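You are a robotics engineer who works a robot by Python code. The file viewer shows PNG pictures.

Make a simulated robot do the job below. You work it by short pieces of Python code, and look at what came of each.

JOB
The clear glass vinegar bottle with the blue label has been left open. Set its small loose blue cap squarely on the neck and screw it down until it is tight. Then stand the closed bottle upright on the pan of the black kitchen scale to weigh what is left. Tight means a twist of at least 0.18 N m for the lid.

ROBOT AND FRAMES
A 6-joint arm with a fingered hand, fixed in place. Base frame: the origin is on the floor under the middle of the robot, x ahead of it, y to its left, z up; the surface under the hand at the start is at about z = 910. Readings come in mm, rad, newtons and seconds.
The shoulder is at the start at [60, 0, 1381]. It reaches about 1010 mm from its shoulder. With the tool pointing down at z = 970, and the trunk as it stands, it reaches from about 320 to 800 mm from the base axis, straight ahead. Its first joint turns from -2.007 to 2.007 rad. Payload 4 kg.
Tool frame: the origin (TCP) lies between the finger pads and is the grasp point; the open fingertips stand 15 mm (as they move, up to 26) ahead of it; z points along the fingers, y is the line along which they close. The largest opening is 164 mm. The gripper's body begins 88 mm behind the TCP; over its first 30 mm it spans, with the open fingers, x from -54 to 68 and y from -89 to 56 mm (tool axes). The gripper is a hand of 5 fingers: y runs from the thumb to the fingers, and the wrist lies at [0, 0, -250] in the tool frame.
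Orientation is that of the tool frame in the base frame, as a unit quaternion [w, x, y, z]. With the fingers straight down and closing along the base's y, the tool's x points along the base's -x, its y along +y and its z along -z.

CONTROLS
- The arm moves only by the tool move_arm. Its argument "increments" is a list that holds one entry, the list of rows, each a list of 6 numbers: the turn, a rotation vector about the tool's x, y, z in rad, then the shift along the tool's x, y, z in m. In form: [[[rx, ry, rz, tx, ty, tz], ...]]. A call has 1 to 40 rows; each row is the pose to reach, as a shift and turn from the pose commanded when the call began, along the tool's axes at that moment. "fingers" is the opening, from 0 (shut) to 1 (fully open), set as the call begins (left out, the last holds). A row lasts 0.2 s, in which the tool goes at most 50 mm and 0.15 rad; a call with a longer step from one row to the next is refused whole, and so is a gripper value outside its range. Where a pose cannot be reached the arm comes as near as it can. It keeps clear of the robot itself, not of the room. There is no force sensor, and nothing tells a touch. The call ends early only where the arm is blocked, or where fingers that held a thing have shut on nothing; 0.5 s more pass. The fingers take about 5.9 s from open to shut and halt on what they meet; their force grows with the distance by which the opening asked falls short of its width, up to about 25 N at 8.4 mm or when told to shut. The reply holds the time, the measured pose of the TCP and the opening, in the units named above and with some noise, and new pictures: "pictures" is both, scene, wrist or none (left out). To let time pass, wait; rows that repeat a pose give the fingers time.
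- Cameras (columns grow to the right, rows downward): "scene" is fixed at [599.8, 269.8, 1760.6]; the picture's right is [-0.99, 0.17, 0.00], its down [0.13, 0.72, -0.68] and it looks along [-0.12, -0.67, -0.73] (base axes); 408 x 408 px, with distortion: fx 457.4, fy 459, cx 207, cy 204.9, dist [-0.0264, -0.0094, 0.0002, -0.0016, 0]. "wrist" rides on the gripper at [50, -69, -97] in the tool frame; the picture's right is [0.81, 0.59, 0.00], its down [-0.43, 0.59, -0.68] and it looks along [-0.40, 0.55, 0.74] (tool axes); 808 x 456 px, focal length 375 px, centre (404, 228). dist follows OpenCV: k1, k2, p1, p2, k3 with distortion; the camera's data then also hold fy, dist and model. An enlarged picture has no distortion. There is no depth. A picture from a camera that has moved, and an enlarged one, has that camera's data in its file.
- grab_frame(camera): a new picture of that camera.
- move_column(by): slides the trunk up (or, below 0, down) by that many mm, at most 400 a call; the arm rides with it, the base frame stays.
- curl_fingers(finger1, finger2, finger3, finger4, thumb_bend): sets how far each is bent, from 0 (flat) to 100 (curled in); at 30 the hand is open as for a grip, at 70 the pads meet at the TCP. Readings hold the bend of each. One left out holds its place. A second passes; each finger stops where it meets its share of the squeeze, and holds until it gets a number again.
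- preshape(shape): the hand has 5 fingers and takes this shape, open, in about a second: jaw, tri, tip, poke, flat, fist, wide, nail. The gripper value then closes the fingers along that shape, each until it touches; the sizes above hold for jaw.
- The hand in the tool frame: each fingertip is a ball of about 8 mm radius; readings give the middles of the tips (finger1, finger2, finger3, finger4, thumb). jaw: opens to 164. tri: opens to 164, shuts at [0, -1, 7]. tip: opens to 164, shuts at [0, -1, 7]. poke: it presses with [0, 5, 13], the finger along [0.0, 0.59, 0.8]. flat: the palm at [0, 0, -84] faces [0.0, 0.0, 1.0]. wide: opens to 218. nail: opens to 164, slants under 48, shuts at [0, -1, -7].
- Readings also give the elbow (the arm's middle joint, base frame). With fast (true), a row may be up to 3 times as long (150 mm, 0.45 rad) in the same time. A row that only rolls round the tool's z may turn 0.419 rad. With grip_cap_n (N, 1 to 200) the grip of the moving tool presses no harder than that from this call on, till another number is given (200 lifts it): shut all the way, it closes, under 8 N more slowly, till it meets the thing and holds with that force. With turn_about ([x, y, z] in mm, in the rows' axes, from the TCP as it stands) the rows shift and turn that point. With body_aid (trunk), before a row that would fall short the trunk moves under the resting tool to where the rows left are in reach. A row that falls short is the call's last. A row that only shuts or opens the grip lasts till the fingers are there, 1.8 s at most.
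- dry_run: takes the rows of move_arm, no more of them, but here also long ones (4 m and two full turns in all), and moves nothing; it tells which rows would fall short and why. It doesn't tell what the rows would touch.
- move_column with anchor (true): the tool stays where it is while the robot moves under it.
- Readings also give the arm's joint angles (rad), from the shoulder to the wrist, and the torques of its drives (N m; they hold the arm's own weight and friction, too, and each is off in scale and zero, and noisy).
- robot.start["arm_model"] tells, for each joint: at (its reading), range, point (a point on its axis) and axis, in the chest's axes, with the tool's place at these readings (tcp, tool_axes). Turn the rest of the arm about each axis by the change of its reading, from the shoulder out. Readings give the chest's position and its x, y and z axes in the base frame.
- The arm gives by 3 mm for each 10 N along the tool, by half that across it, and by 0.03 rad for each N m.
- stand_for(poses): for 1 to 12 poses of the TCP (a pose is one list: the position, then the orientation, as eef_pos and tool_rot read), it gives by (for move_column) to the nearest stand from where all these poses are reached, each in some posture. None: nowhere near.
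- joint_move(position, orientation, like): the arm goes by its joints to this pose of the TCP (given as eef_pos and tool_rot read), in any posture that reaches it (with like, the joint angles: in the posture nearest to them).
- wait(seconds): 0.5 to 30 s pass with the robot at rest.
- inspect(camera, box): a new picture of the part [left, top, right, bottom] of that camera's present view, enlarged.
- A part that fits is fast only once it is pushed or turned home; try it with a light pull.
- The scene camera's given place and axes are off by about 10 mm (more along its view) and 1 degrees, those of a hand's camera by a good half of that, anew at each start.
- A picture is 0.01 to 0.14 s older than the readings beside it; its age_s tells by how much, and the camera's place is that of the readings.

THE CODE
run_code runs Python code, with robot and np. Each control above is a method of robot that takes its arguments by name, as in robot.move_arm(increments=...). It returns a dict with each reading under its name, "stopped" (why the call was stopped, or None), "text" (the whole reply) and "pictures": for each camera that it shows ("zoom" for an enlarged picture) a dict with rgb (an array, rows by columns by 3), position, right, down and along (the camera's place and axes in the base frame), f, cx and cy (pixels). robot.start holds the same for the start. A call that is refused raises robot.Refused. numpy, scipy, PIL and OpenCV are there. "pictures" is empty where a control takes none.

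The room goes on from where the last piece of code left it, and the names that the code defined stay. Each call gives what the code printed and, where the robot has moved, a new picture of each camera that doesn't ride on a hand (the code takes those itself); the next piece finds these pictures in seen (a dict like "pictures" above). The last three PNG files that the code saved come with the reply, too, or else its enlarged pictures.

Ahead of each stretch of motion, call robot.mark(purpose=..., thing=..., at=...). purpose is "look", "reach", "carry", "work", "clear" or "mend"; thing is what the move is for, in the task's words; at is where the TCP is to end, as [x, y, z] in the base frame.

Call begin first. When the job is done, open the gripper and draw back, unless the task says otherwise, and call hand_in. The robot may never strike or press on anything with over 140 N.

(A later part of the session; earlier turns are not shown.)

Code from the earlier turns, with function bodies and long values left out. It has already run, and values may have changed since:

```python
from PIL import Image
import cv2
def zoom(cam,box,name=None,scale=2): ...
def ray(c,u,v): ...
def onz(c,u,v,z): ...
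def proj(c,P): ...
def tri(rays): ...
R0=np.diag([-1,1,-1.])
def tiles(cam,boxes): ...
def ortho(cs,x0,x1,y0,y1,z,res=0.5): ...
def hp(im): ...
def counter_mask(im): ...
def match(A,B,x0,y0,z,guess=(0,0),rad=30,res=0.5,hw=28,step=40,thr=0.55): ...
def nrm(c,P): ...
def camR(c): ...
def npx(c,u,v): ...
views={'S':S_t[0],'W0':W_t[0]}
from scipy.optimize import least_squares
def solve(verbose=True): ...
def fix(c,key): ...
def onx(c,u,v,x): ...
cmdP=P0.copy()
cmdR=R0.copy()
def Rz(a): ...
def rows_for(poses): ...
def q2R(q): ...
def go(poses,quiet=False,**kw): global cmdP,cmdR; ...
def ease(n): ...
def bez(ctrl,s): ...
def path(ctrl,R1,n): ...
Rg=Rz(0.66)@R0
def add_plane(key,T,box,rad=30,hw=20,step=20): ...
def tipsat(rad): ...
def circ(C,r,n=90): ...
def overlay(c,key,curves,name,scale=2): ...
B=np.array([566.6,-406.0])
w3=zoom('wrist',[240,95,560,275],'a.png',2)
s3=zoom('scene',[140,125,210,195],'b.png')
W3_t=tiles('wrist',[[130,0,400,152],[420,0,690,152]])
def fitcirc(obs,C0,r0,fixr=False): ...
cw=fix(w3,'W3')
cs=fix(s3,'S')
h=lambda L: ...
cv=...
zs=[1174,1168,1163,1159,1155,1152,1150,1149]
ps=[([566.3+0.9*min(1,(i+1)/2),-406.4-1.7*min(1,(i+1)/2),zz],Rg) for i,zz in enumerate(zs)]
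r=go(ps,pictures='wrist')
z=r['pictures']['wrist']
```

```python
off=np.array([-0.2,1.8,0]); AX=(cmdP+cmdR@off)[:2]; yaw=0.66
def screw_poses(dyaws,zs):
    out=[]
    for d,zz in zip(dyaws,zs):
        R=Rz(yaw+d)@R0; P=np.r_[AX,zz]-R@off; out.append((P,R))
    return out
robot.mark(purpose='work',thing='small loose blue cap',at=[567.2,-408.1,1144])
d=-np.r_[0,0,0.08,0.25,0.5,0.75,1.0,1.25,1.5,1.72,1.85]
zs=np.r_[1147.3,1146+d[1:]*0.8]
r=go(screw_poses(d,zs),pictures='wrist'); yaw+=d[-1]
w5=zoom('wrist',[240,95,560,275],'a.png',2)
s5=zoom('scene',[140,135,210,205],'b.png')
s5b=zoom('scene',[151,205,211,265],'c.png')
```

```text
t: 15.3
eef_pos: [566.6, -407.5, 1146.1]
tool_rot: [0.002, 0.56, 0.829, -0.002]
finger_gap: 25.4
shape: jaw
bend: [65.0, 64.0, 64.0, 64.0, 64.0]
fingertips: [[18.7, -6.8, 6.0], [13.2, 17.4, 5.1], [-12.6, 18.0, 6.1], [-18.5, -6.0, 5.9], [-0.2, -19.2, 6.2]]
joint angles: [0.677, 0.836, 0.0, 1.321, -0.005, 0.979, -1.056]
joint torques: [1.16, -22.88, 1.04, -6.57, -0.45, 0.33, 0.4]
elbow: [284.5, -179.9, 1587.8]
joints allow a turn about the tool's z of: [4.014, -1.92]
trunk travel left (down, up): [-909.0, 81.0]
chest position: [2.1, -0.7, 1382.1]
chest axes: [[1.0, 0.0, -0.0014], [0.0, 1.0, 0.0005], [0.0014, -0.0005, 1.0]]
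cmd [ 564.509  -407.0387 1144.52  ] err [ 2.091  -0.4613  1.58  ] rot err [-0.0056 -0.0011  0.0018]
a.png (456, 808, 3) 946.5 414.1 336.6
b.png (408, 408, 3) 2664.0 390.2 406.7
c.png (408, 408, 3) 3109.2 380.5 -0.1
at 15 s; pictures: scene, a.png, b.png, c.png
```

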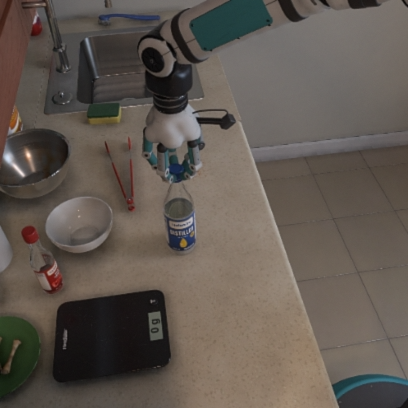

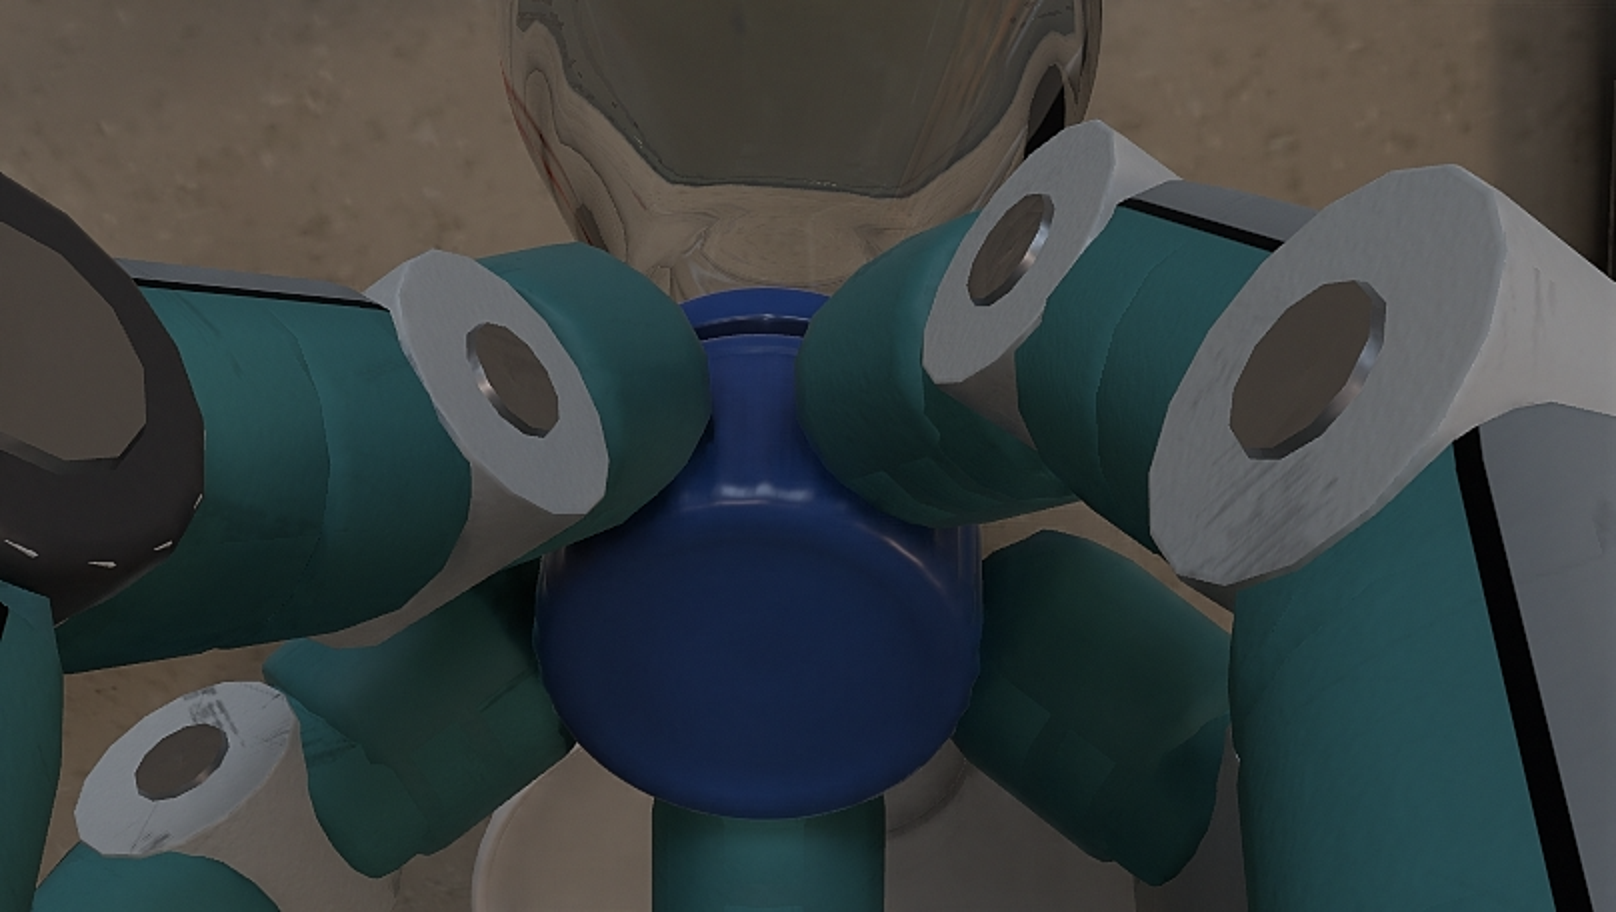

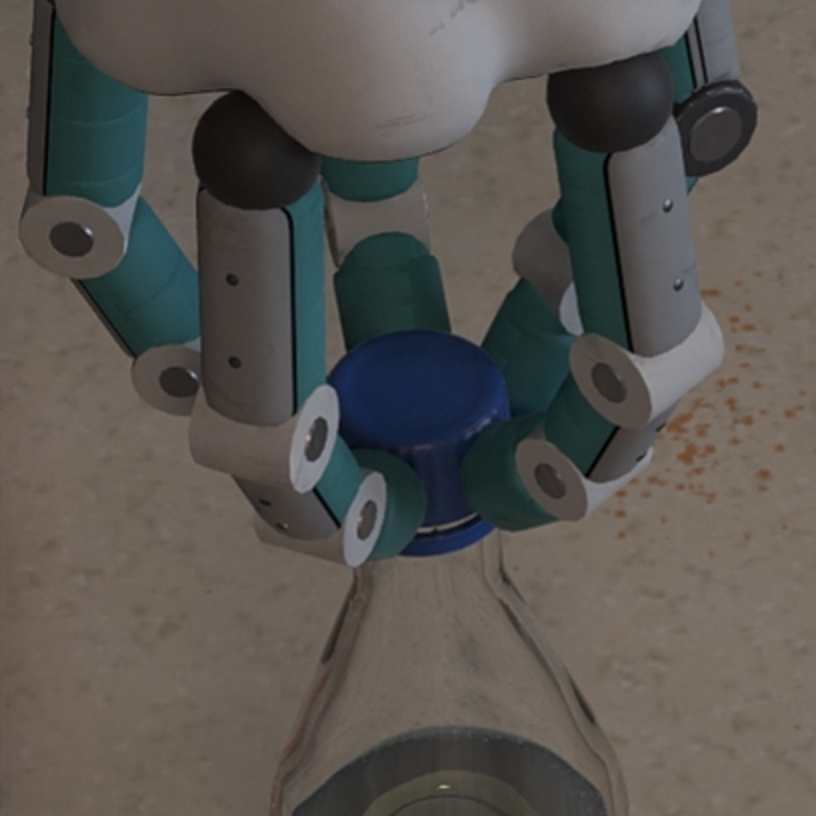

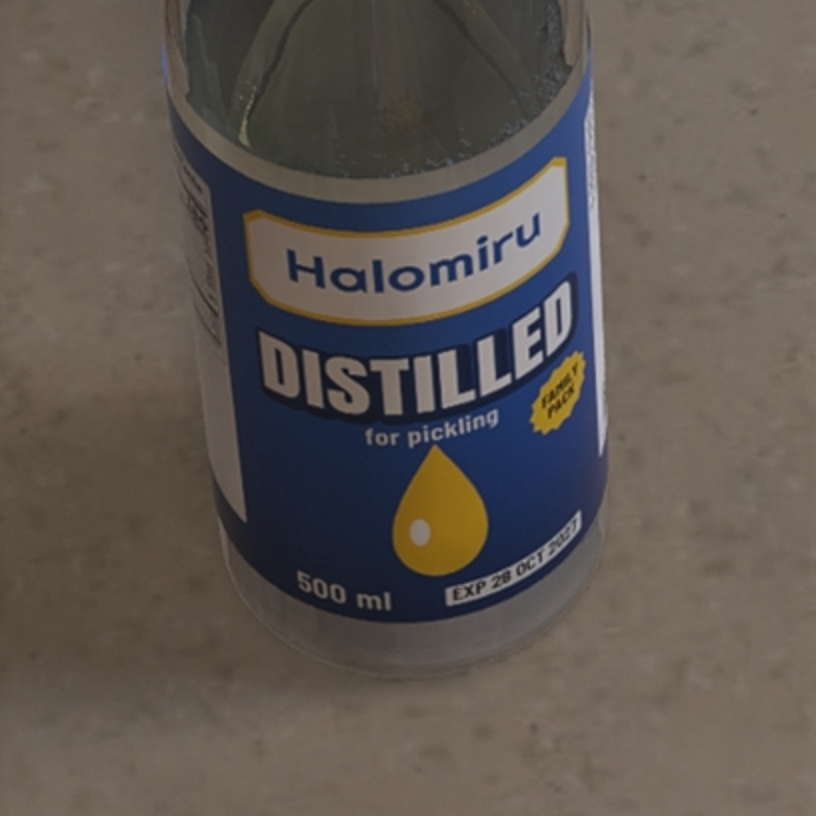

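```python
robot.mark(purpose='work',thing='small loose blue cap',at=[567,-405,1140])
d=-np.r_[0.1,0.32,0.57,0.82,1.07,1.32,1.57,1.82,2.03,2.15]
zs=np.linspace(1143,1140,len(d))
r=go(screw_poses(d,zs),pictures='wrist'); yaw+=d[-1]
w6=zoom('wrist',[240,95,560,275],'a.png',2)
s6=zoom('scene',[140,135,210,205],'b.png')
s6b=zoom('scene',[151,205,211,265],'c.png')
```

```text
t: 17.6
eef_pos: [567.7, -407.1, 1144.5]
tool_rot: [0.001, 0.995, -0.097, 0.001]
finger_gap: 25.4
shape: jaw
bend: [65.0, 64.0, 64.0, 64.0, 64.0]
fingertips: [[18.7, -6.8, 6.0], [13.2, 17.4, 5.1], [-12.5, 18.7, 6.6], [-18.5, -6.0, 5.9], [-0.2, -19.2, 6.2]]
joint angles: [0.674, 0.845, 0.0, 1.312, -0.003, 0.981, 1.093]
joint torques: [0.24, -18.89, 1.04, -4.13, -0.12, 0.12, 0.39]
elbow: [284.8, -181.1, 1587.7]
joints allow a turn about the tool's z of: [1.92, -4.014]
trunk travel left (down, up): [-909.0, 81.0]
chest position: [0.4, -0.1, 1381.3]
chest axes: [[1.0, 0.0, -0.0009], [0.0, 1.0, 0.0002], [0.0009, -0.0002, 1.0]]
cmd [ 566.8053 -404.8301 1140.    ] err [ 0.8947 -2.2699  4.5   ] rot err [-0.0022 -0.0018  0.004 ]
a.png (456, 808, 3) 946.5 414.1 336.6
b.png (408, 408, 3) 2664.0 390.2 406.7
c.png (408, 408, 3) 3109.2 380.5 -0.1
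at 18 s; pictures: scene, a.png, b.png, c.png
```

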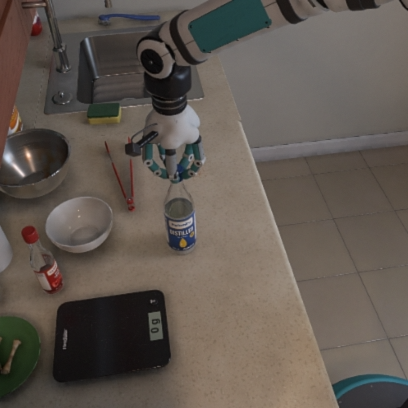

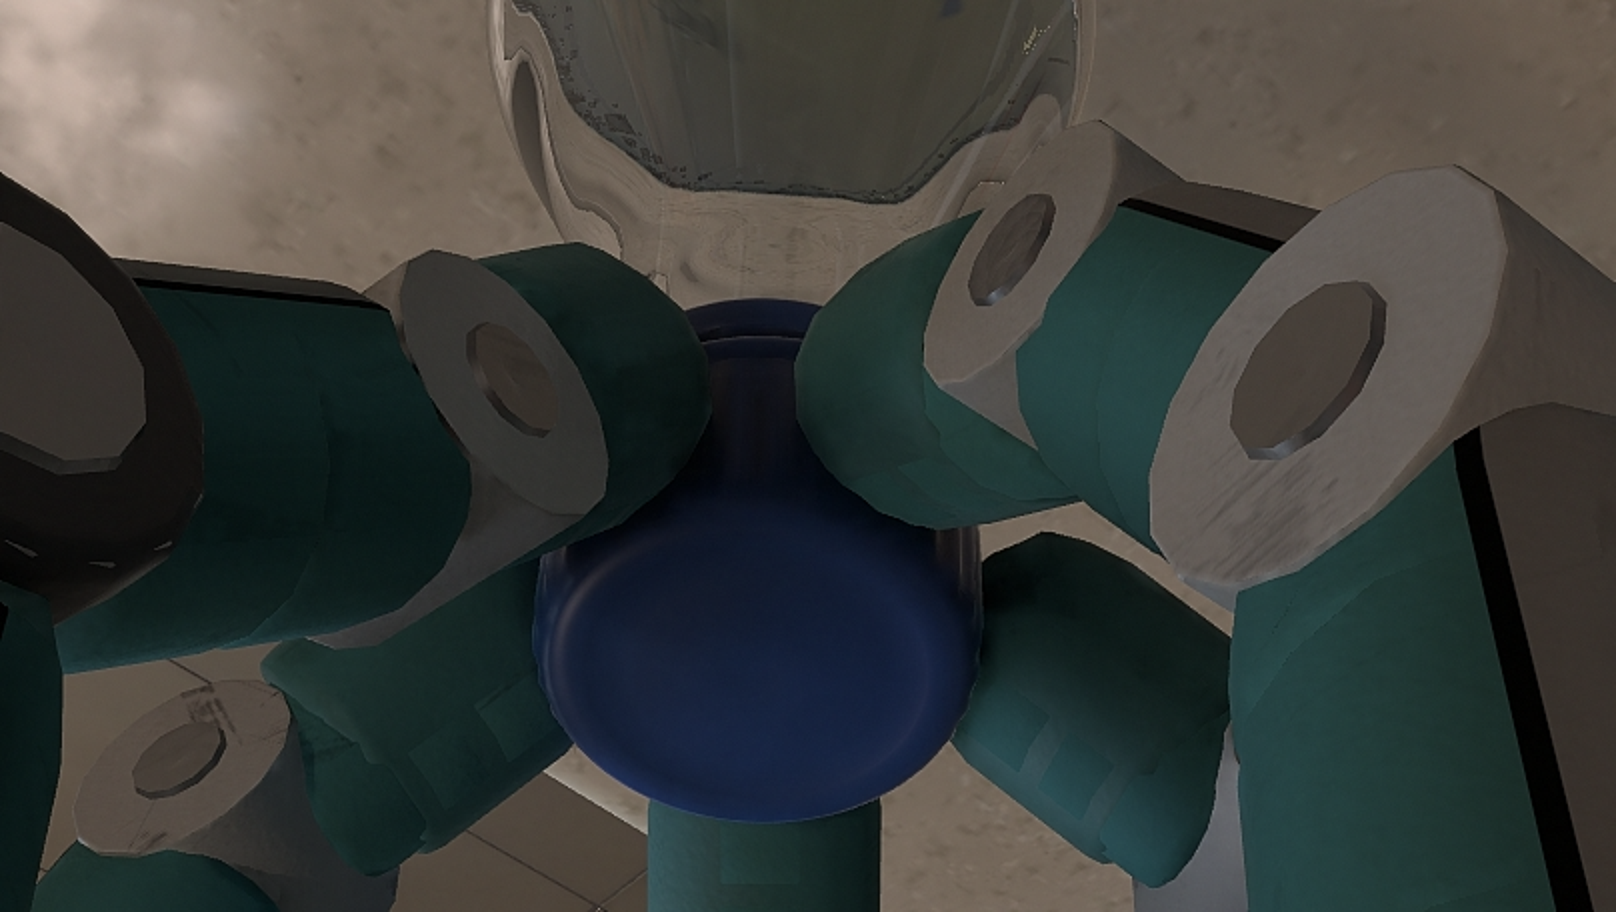

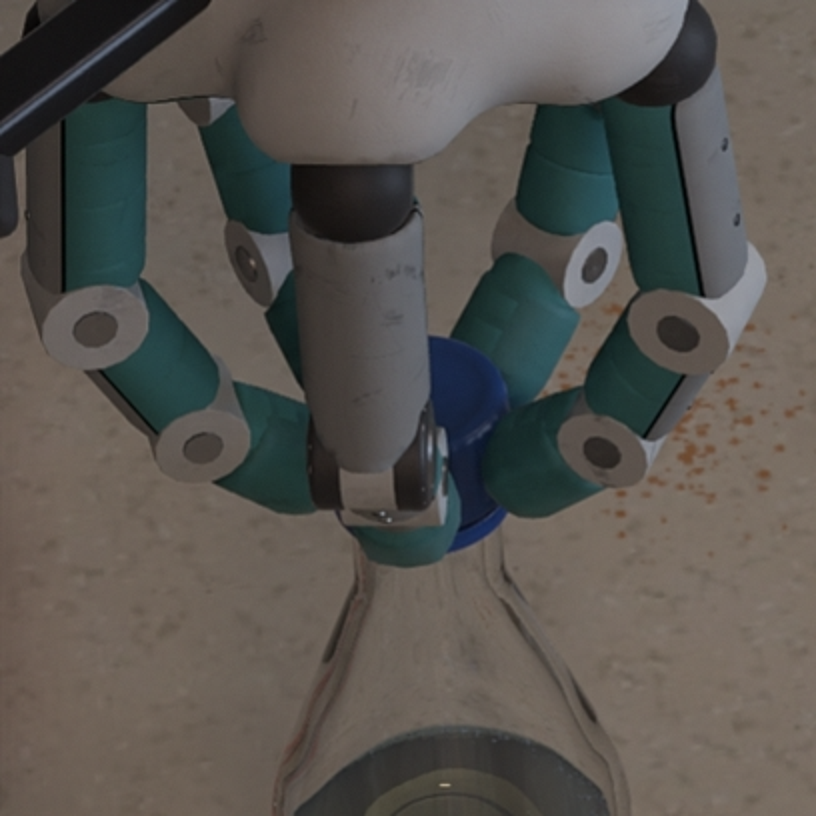

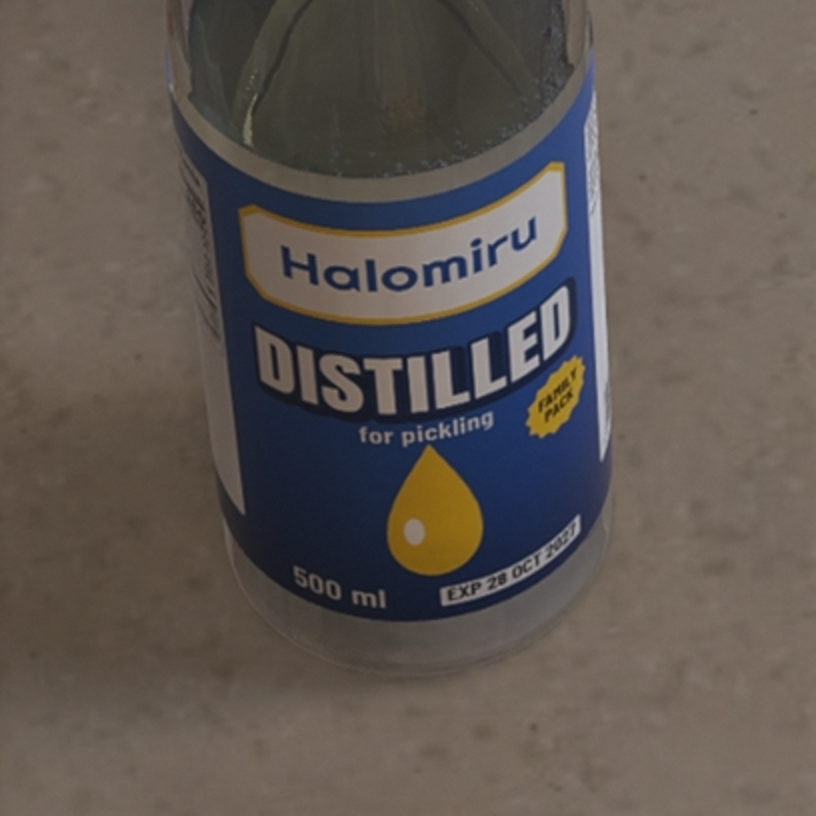

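```python
AX=AX+np.array([0.3,-1.0])
robot.mark(purpose='work',thing='small loose blue cap',at=[568,-406,1136.5])
d=-np.r_[0.08,0.26,0.48,0.7,0.92,1.08,1.15]
zs=np.r_[1139,1138,1137.2,1136.8,1136.6,1136.5,1136.4]
r=go(screw_poses(d,zs),pictures='wrist'); yaw+=d[-1]
w7=zoom('wrist',[240,95,560,275],'a.png',2)
s7=zoom('scene',[140,135,210,205],'b.png')
s7b=zoom('scene',[151,205,211,265],'c.png')
```

```text
t: 19.4
eef_pos: [570.3, -408.4, 1143.3]
tool_rot: [0.0, 0.782, -0.623, 0.002]
finger_gap: 26.0
shape: jaw
bend: [64.0, 64.0, 65.0, 65.0, 64.0]
fingertips: [[17.8, -7.7, 6.6], [14.0, 16.9, 5.8], [-11.8, 16.4, 5.2], [-18.6, -5.3, 4.8], [-0.2, -19.2, 6.2]]
joint angles: [0.675, 0.857, 0.0, 1.293, 0.0, 0.988, 2.241]
joint torques: [0.24, -17.12, 0.93, -3.84, -0.2, -0.2, 0.55]
elbow: [289.1, -185.6, 1584.1]
joints allow a turn about the tool's z of: [0.698, -5.236]
trunk travel left (down, up): [-909.0, 81.0]
chest position: [-0.1, 0.3, 1381.3]
chest axes: [[1.0, -0.0001, -0.0005], [0.0001, 1.0, -0.0001], [0.0005, 0.0001, 1.0]]
cmd [ 568.3542 -407.3535 1136.4   ] err [ 1.9458 -1.0465  6.9   ] rot err [-0.0025 -0.0031  0.003 ]
a.png (456, 808, 3) 946.5 414.1 336.6
b.png (408, 408, 3) 2664.0 390.2 406.7
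c.png (408, 408, 3) 3109.2 380.5 -0.1
at 19 s; pictures: scene, a.png, b.png, c.png
```

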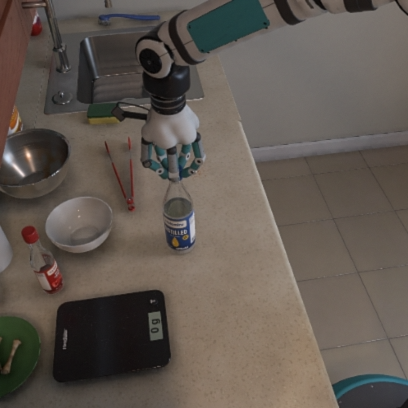

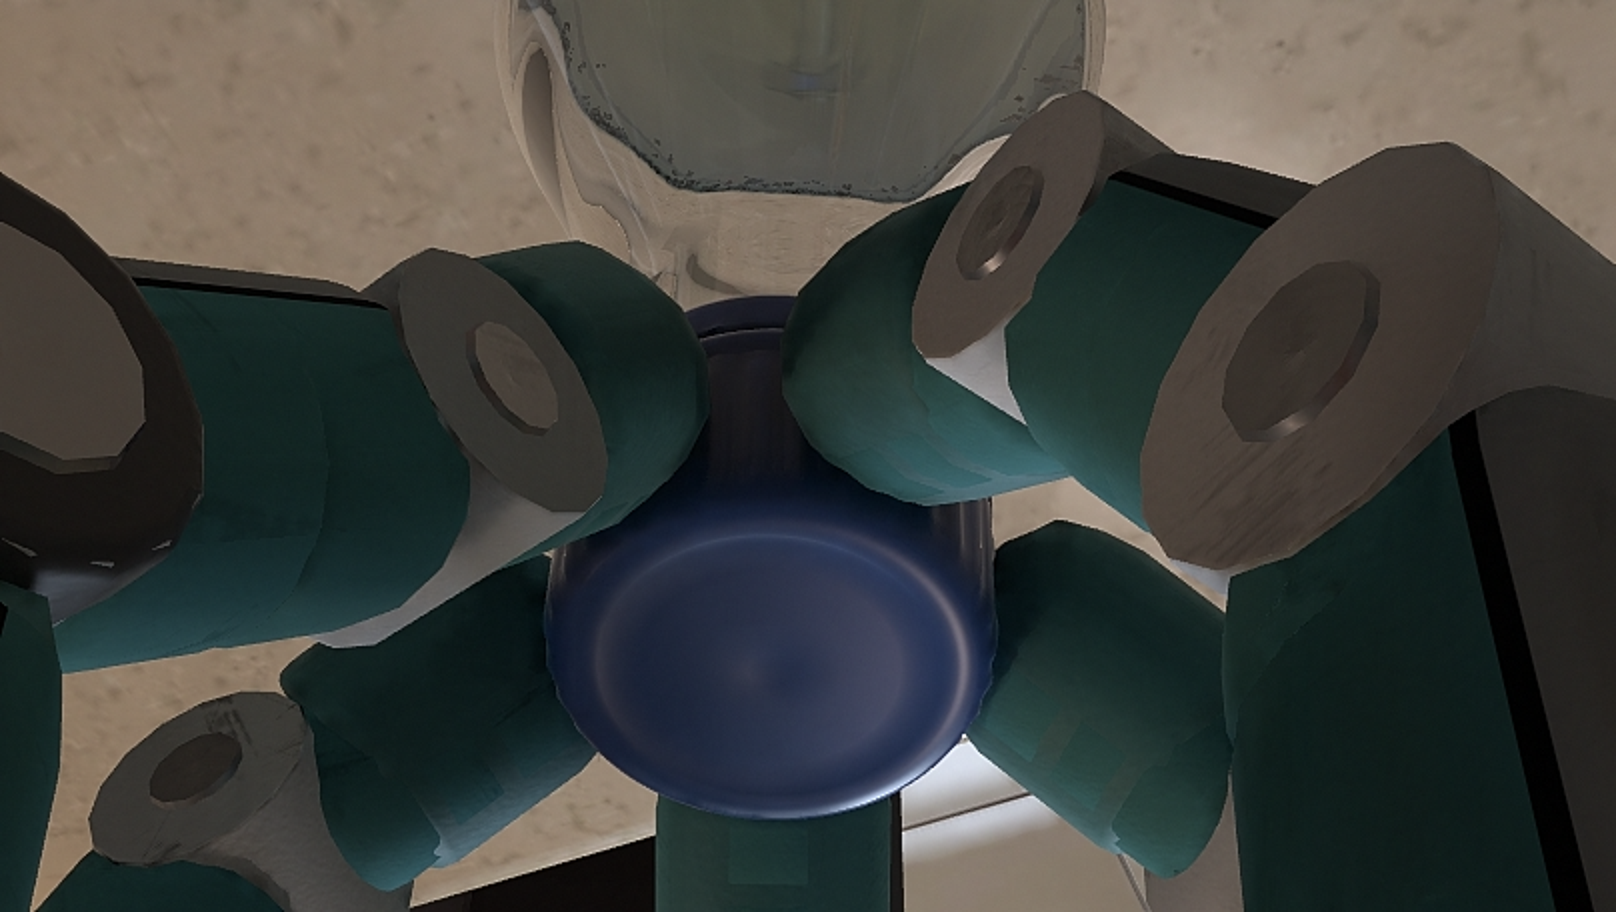

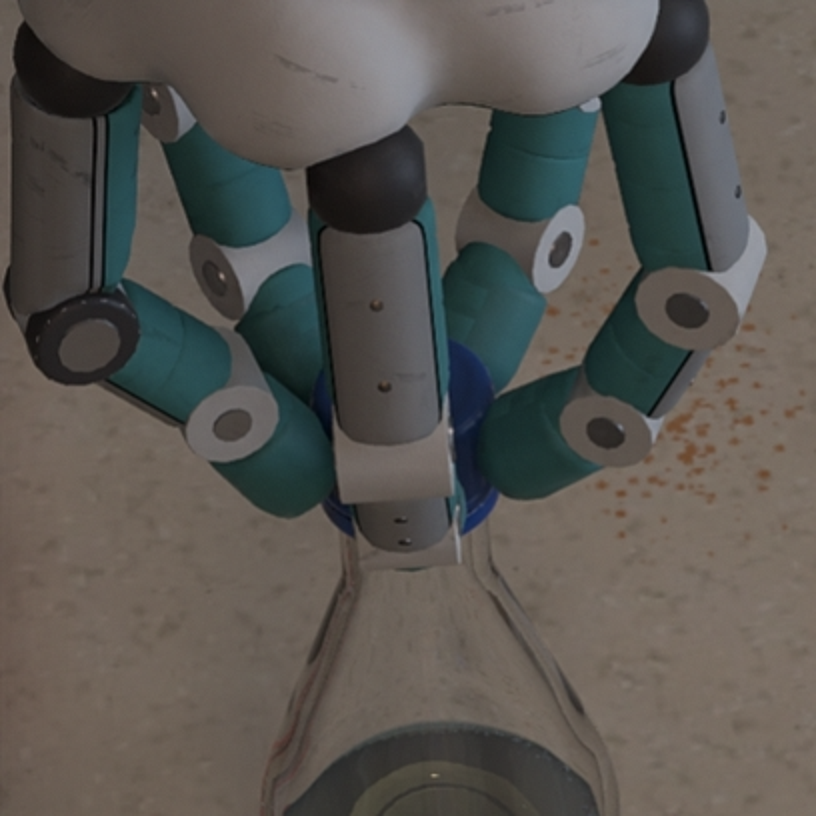

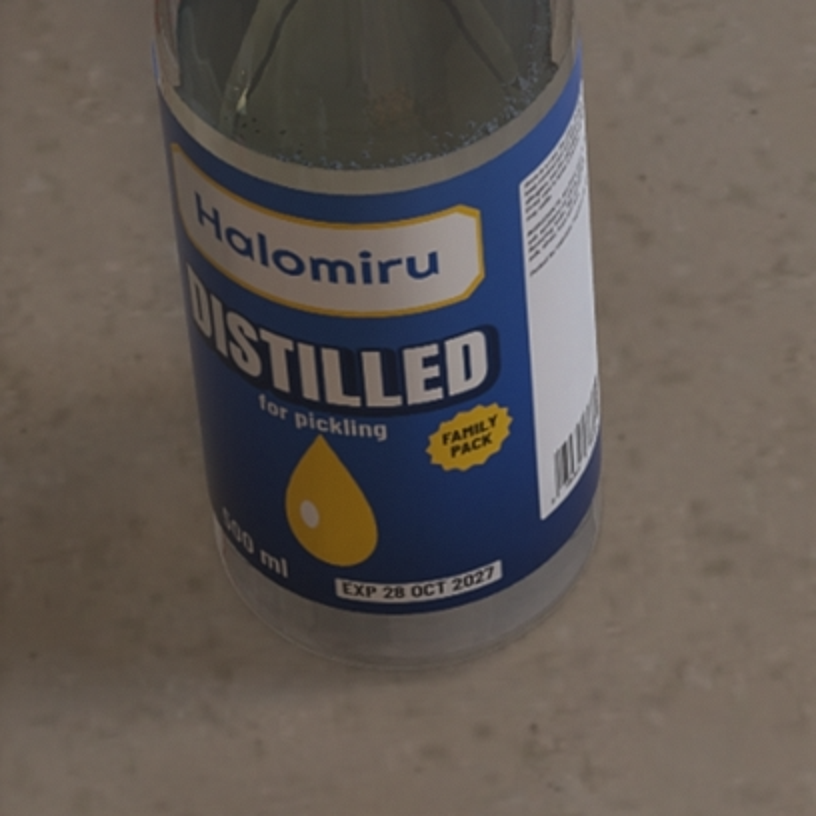

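```python
robot.mark(purpose='work',thing='small loose blue cap',at=[568,-408,1130.5])
d=-np.r_[0.0,0.02,0.08,0.17,0.26,0.33,0.36]
zs=np.r_[1133.5,1131.3,1130.5,1130.5,1130.5,1130.5,1130.5]
r=go(screw_poses(d,zs),pictures='wrist'); yaw+=d[-1]
w8=zoom('wrist',[240,95,560,275],'a.png',2)
s8=zoom('scene',[140,135,210,205],'b.png')
s8b=zoom('scene',[151,205,211,265],'c.png')
```

```text
t: 21.3
eef_pos: [572.1, -408.9, 1143.1]
tool_rot: [-0.002, -0.657, 0.753, -0.01]
finger_gap: 26.3
shape: jaw
bend: [64.0, 64.0, 65.0, 66.0, 64.0]
fingertips: [[19.3, -11.2, 5.6], [17.2, 13.7, 5.6], [-7.2, 18.9, 4.5], [-18.2, -0.9, 5.8], [0.0, -18.2, 6.1]]
joint angles: [0.672, 0.853, 0.0, 1.3, -0.007, 0.969, 2.609]
joint torques: [1.28, -10.04, 1.12, 0.81, -0.52, 0.98, 0.43]
elbow: [287.6, -180.1, 1585.1]
joints allow a turn about the tool's z of: [0.349, -5.585]
trunk travel left (down, up): [-909.0, 81.0]
chest position: [-0.1, 0.5, 1380.2]
chest axes: [[1.0, 0.0, -0.0003], [0.0, 1.0, -0.0005], [0.0003, 0.0005, 1.0]]
cmd [ 568.3099 -408.0004 1130.5   ] err [ 3.7901 -0.8996 12.6   ] rot err [-0.0177 -0.0101  0.0017]
a.png (456, 808, 3) 946.5 414.1 336.6
b.png (408, 408, 3) 2664.0 390.2 406.7
c.png (408, 408, 3) 3109.2 380.5 -0.1
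at 21 s; pictures: scene, a.png, b.png, c.png
```

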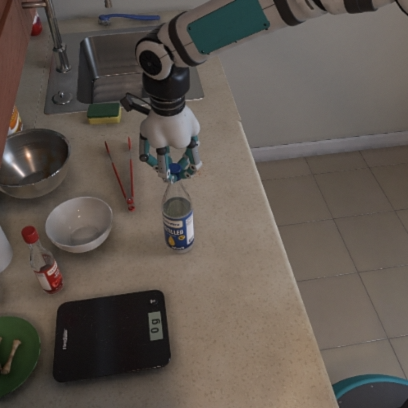

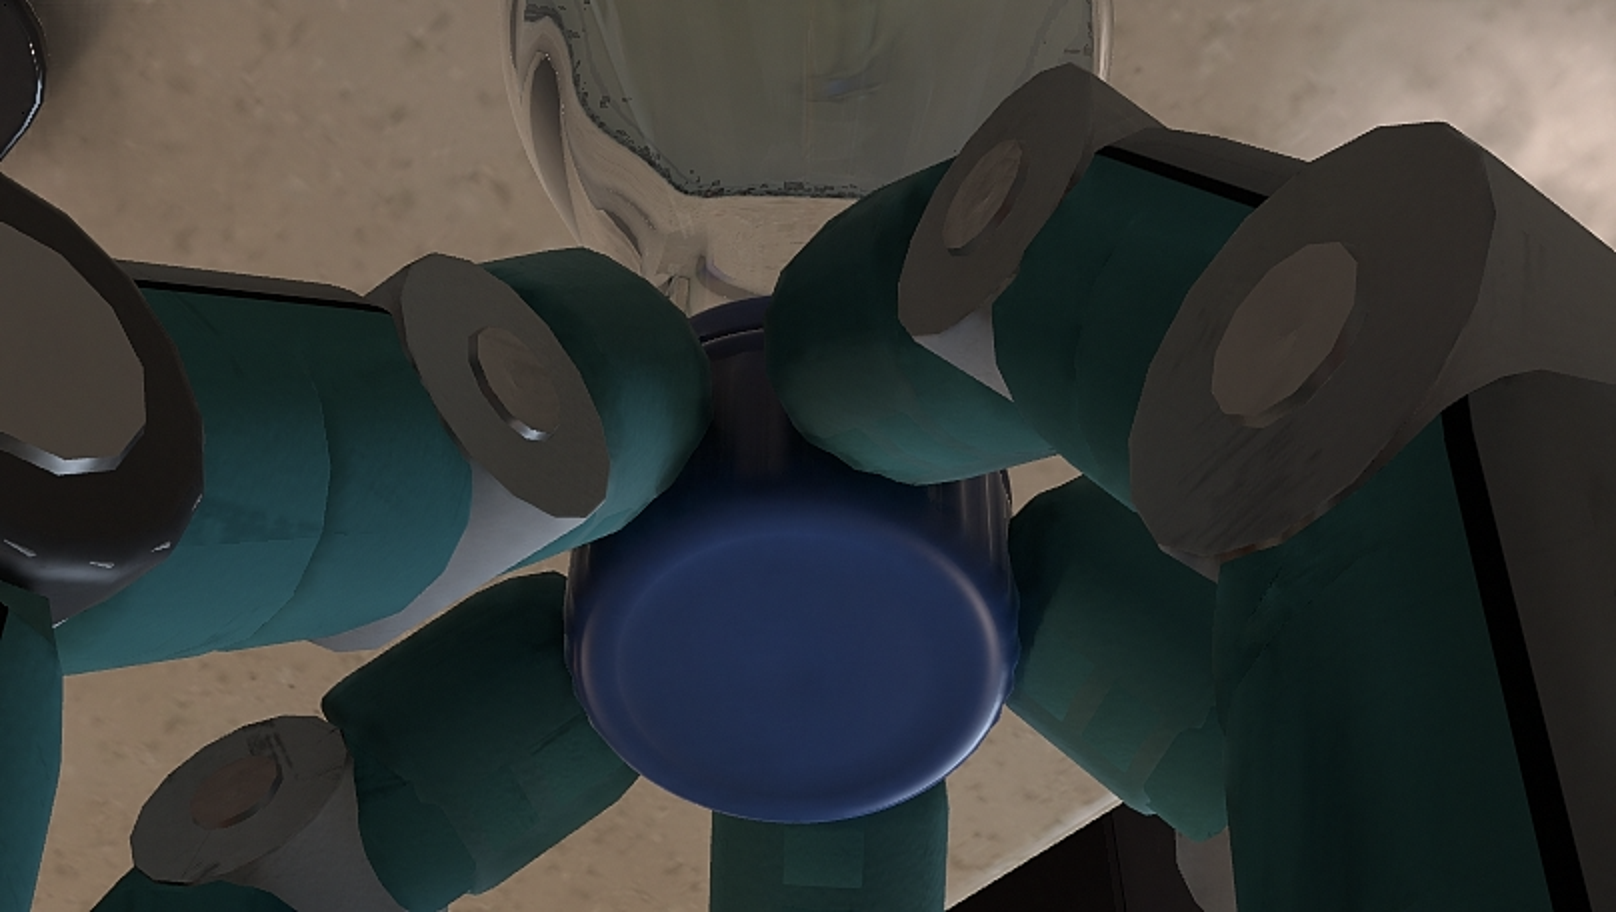

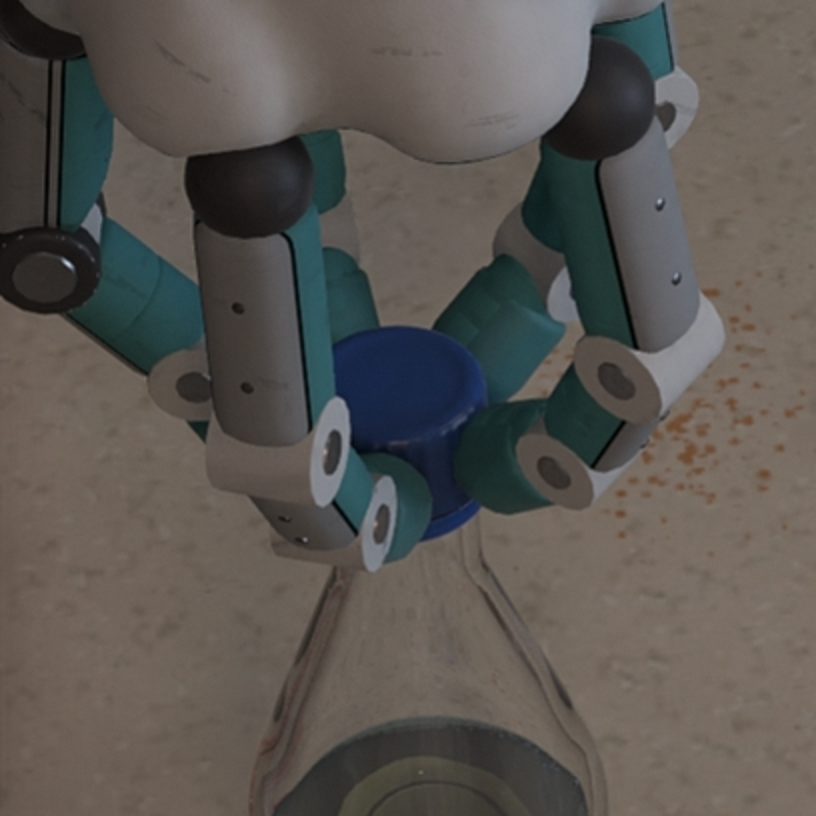

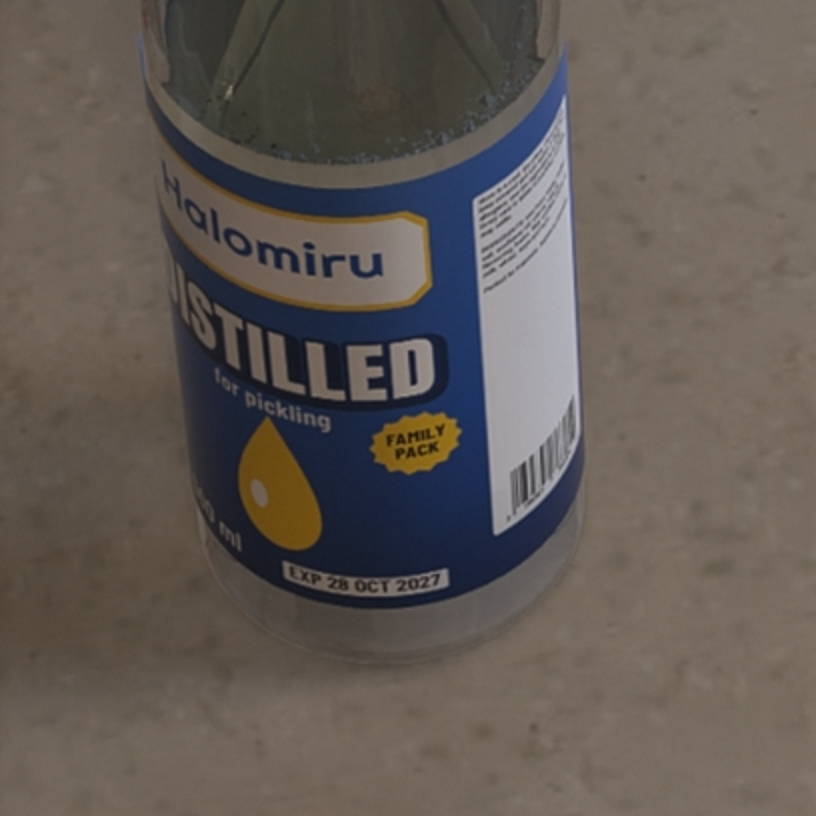

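```python
for i in range(3):
    r=robot.wait(seconds=0.5); print(r['t'],r['eef_pos'],r['tool_rot'],r['joint torques'],r['joint angles'][-1],r['fingertips'])
def enh(c,box,k=4,g=3.0):
    a=c['rgb'][box[1]:box[3],box[0]:box[2]].astype(np.float32)
    a=np.clip(255*(a/255)**0.55*1.2,0,255).astype(np.uint8)
    return cv2.resize(a,None,fx=k,fy=k,interpolation=cv2.INTER_CUBIC)
w9=zoom('wrist',[240,95,560,275]); s9b=zoom('scene',[151,205,211,265],'c.png')
bx=(255,130,525,420)
Image.fromarray(np.vstack([np.hstack([enh(w6,bx,3),enh(w7,bx,3)]),np.hstack([enh(w8,bx,3),enh(w9,bx,3)])])).save('a.png')
```

```text
21.8 [571.7, -409.1, 1143.0] [-0.001, -0.656, 0.754, -0.009] [1.05, -10.17, 1.16, 0.34, -0.4, 0.73, 0.46] 2.613 [[19.3, -11.2, 5.6], [17.2, 13.7, 5.6], [-7.2, 18.9, 4.5], [-18.2, -0.9, 5.8], [0.0, -18.2, 6.1]]
22.3 [571.8, -409.2, 1143.0] [-0.001, -0.656, 0.754, -0.009] [1.11, -9.94, 0.9, 0.03, -0.35, 0.8, 0.39] 2.613 [[19.3, -11.2, 5.6], [17.2, 13.7, 5.6], [-7.2, 18.9, 4.5], [-18.2, -0.9, 5.8], [0.0, -18.2, 6.1]]
22.8 [571.8, -409.2, 1143.0] [-0.001, -0.656, 0.754, -0.009] [1.1, -10.6, 1.15, 0.42, -0.41, 0.79, 0.43] 2.613 [[19.3, -11.2, 5.6], [17.2, 13.7, 5.6], [-7.2, 18.9, 4.5], [-18.2, -0.9, 5.8], [0.0, -18.2, 6.1]]
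None (456, 808, 3) 946.5 414.1 336.6
c.png (408, 408, 3) 3109.2 380.5 -0.1
at 23 s; pictures: scene, c.png, a.png
```

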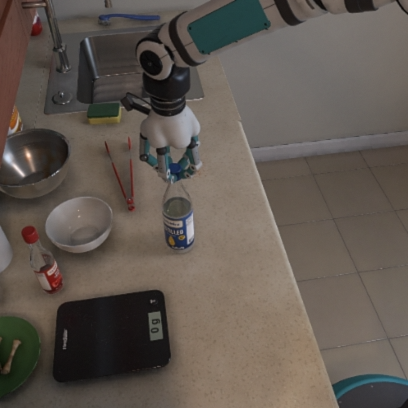

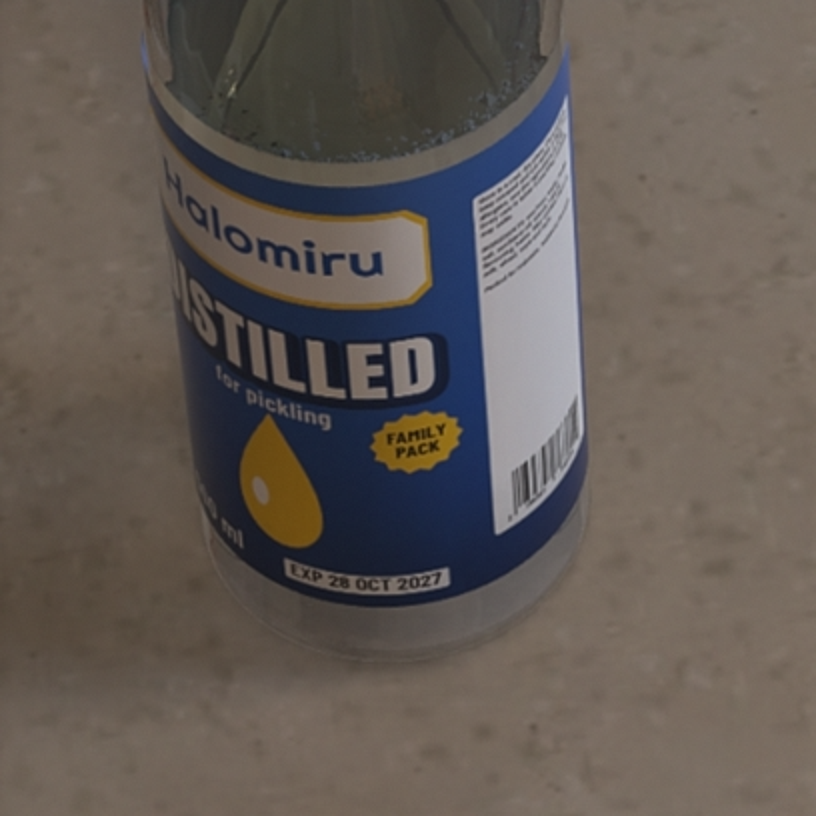

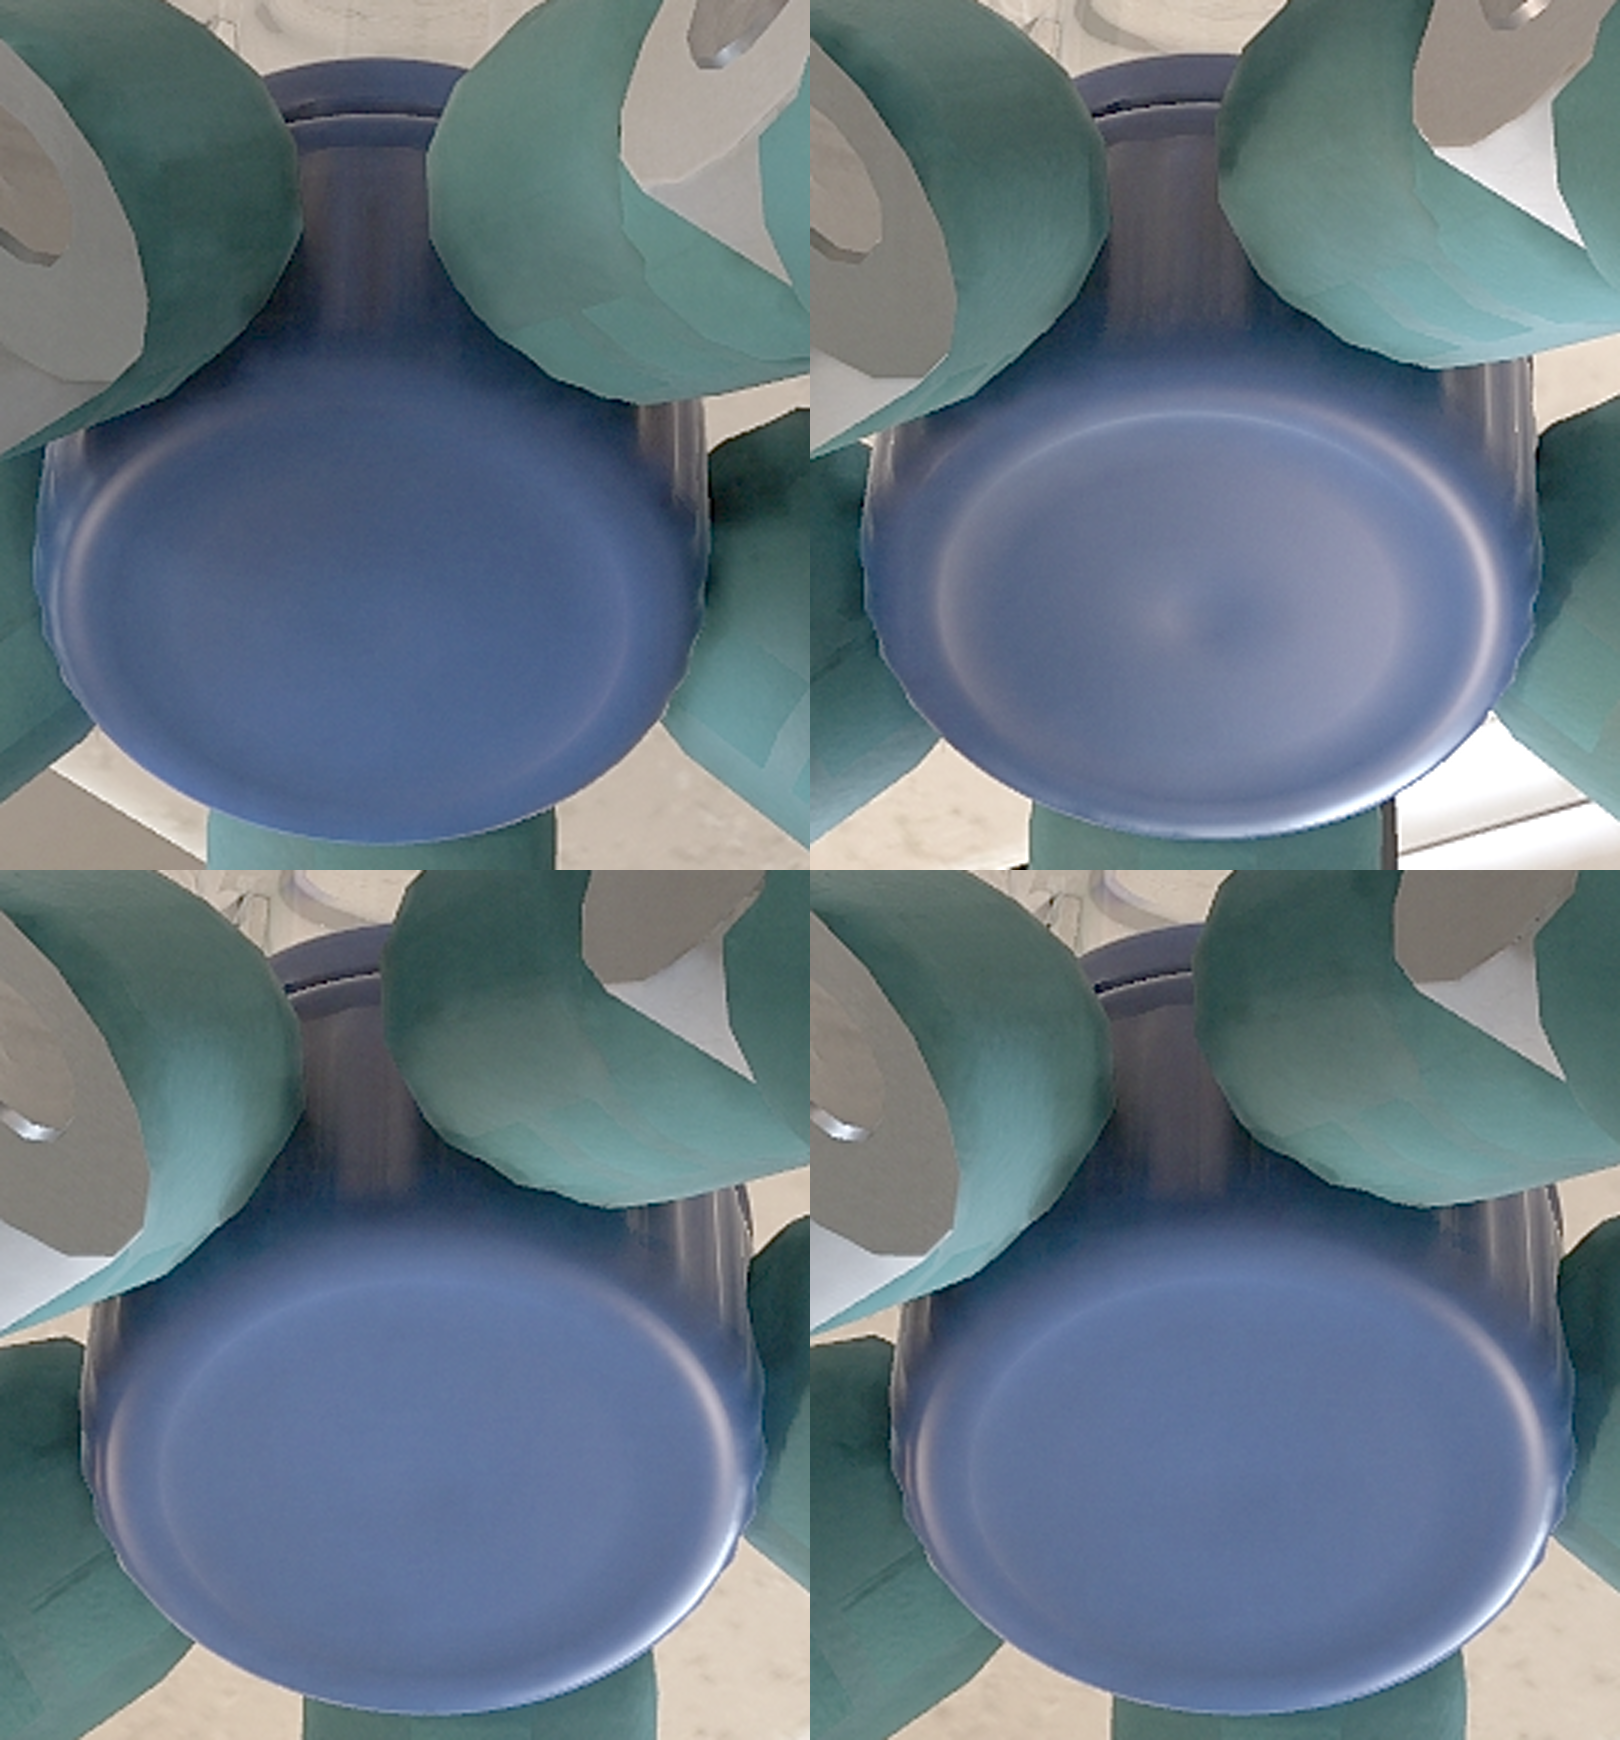

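```python
robot.mark(purpose='work',thing='small loose blue cap',at=[568,-408,1130.5])
d=-np.r_[0.2]
r=go(screw_poses(d,[1130.5]),pictures='wrist'); yaw+=d[-1]
w10=zoom('wrist',[240,95,560,275],'a.png',2)
s10=zoom('scene',[140,135,210,205],'b.png')
s10b=zoom('scene',[151,205,211,265],'c.png')
```

```text
t: 23.3
eef_pos: [571.7, -409.9, 1143.9]
tool_rot: [-0.001, -0.58, 0.815, -0.009]
finger_gap: 26.2
shape: jaw
bend: [64.0, 64.0, 66.0, 67.0, 64.0]
fingertips: [[19.0, -11.7, 6.0], [19.6, 13.3, 4.4], [-5.8, 20.6, 3.7], [-16.9, -0.3, 4.0], [0.0, -18.2, 6.1]]
joint angles: [0.674, 0.855, 0.0, 1.3, -0.007, 0.969, 2.806]
joint torques: [0.4, -10.37, 1.23, 0.41, -0.26, 0.87, 0.54]
elbow: [286.2, -180.4, 1582.6]
joints allow a turn about the tool's z of: [0.175, -5.76]
trunk travel left (down, up): [-909.0, 81.0]
chest position: [-0.1, 0.2, 1380.2]
chest axes: [[1.0, 0.0, -0.0003], [0.0, 1.0, -0.0003], [0.0003, 0.0003, 1.0]]
cmd [ 568.1865 -408.3403 1130.5   ] err [ 3.5135 -1.5597 13.4   ] rot err [-0.0158 -0.0088  0.0038]
a.png (456, 808, 3) 946.5 414.1 336.6
b.png (408, 408, 3) 2664.0 390.2 406.7
c.png (408, 408, 3) 3109.2 380.5 -0.1
at 23 s; pictures: scene, a.png, b.png, c.png
```

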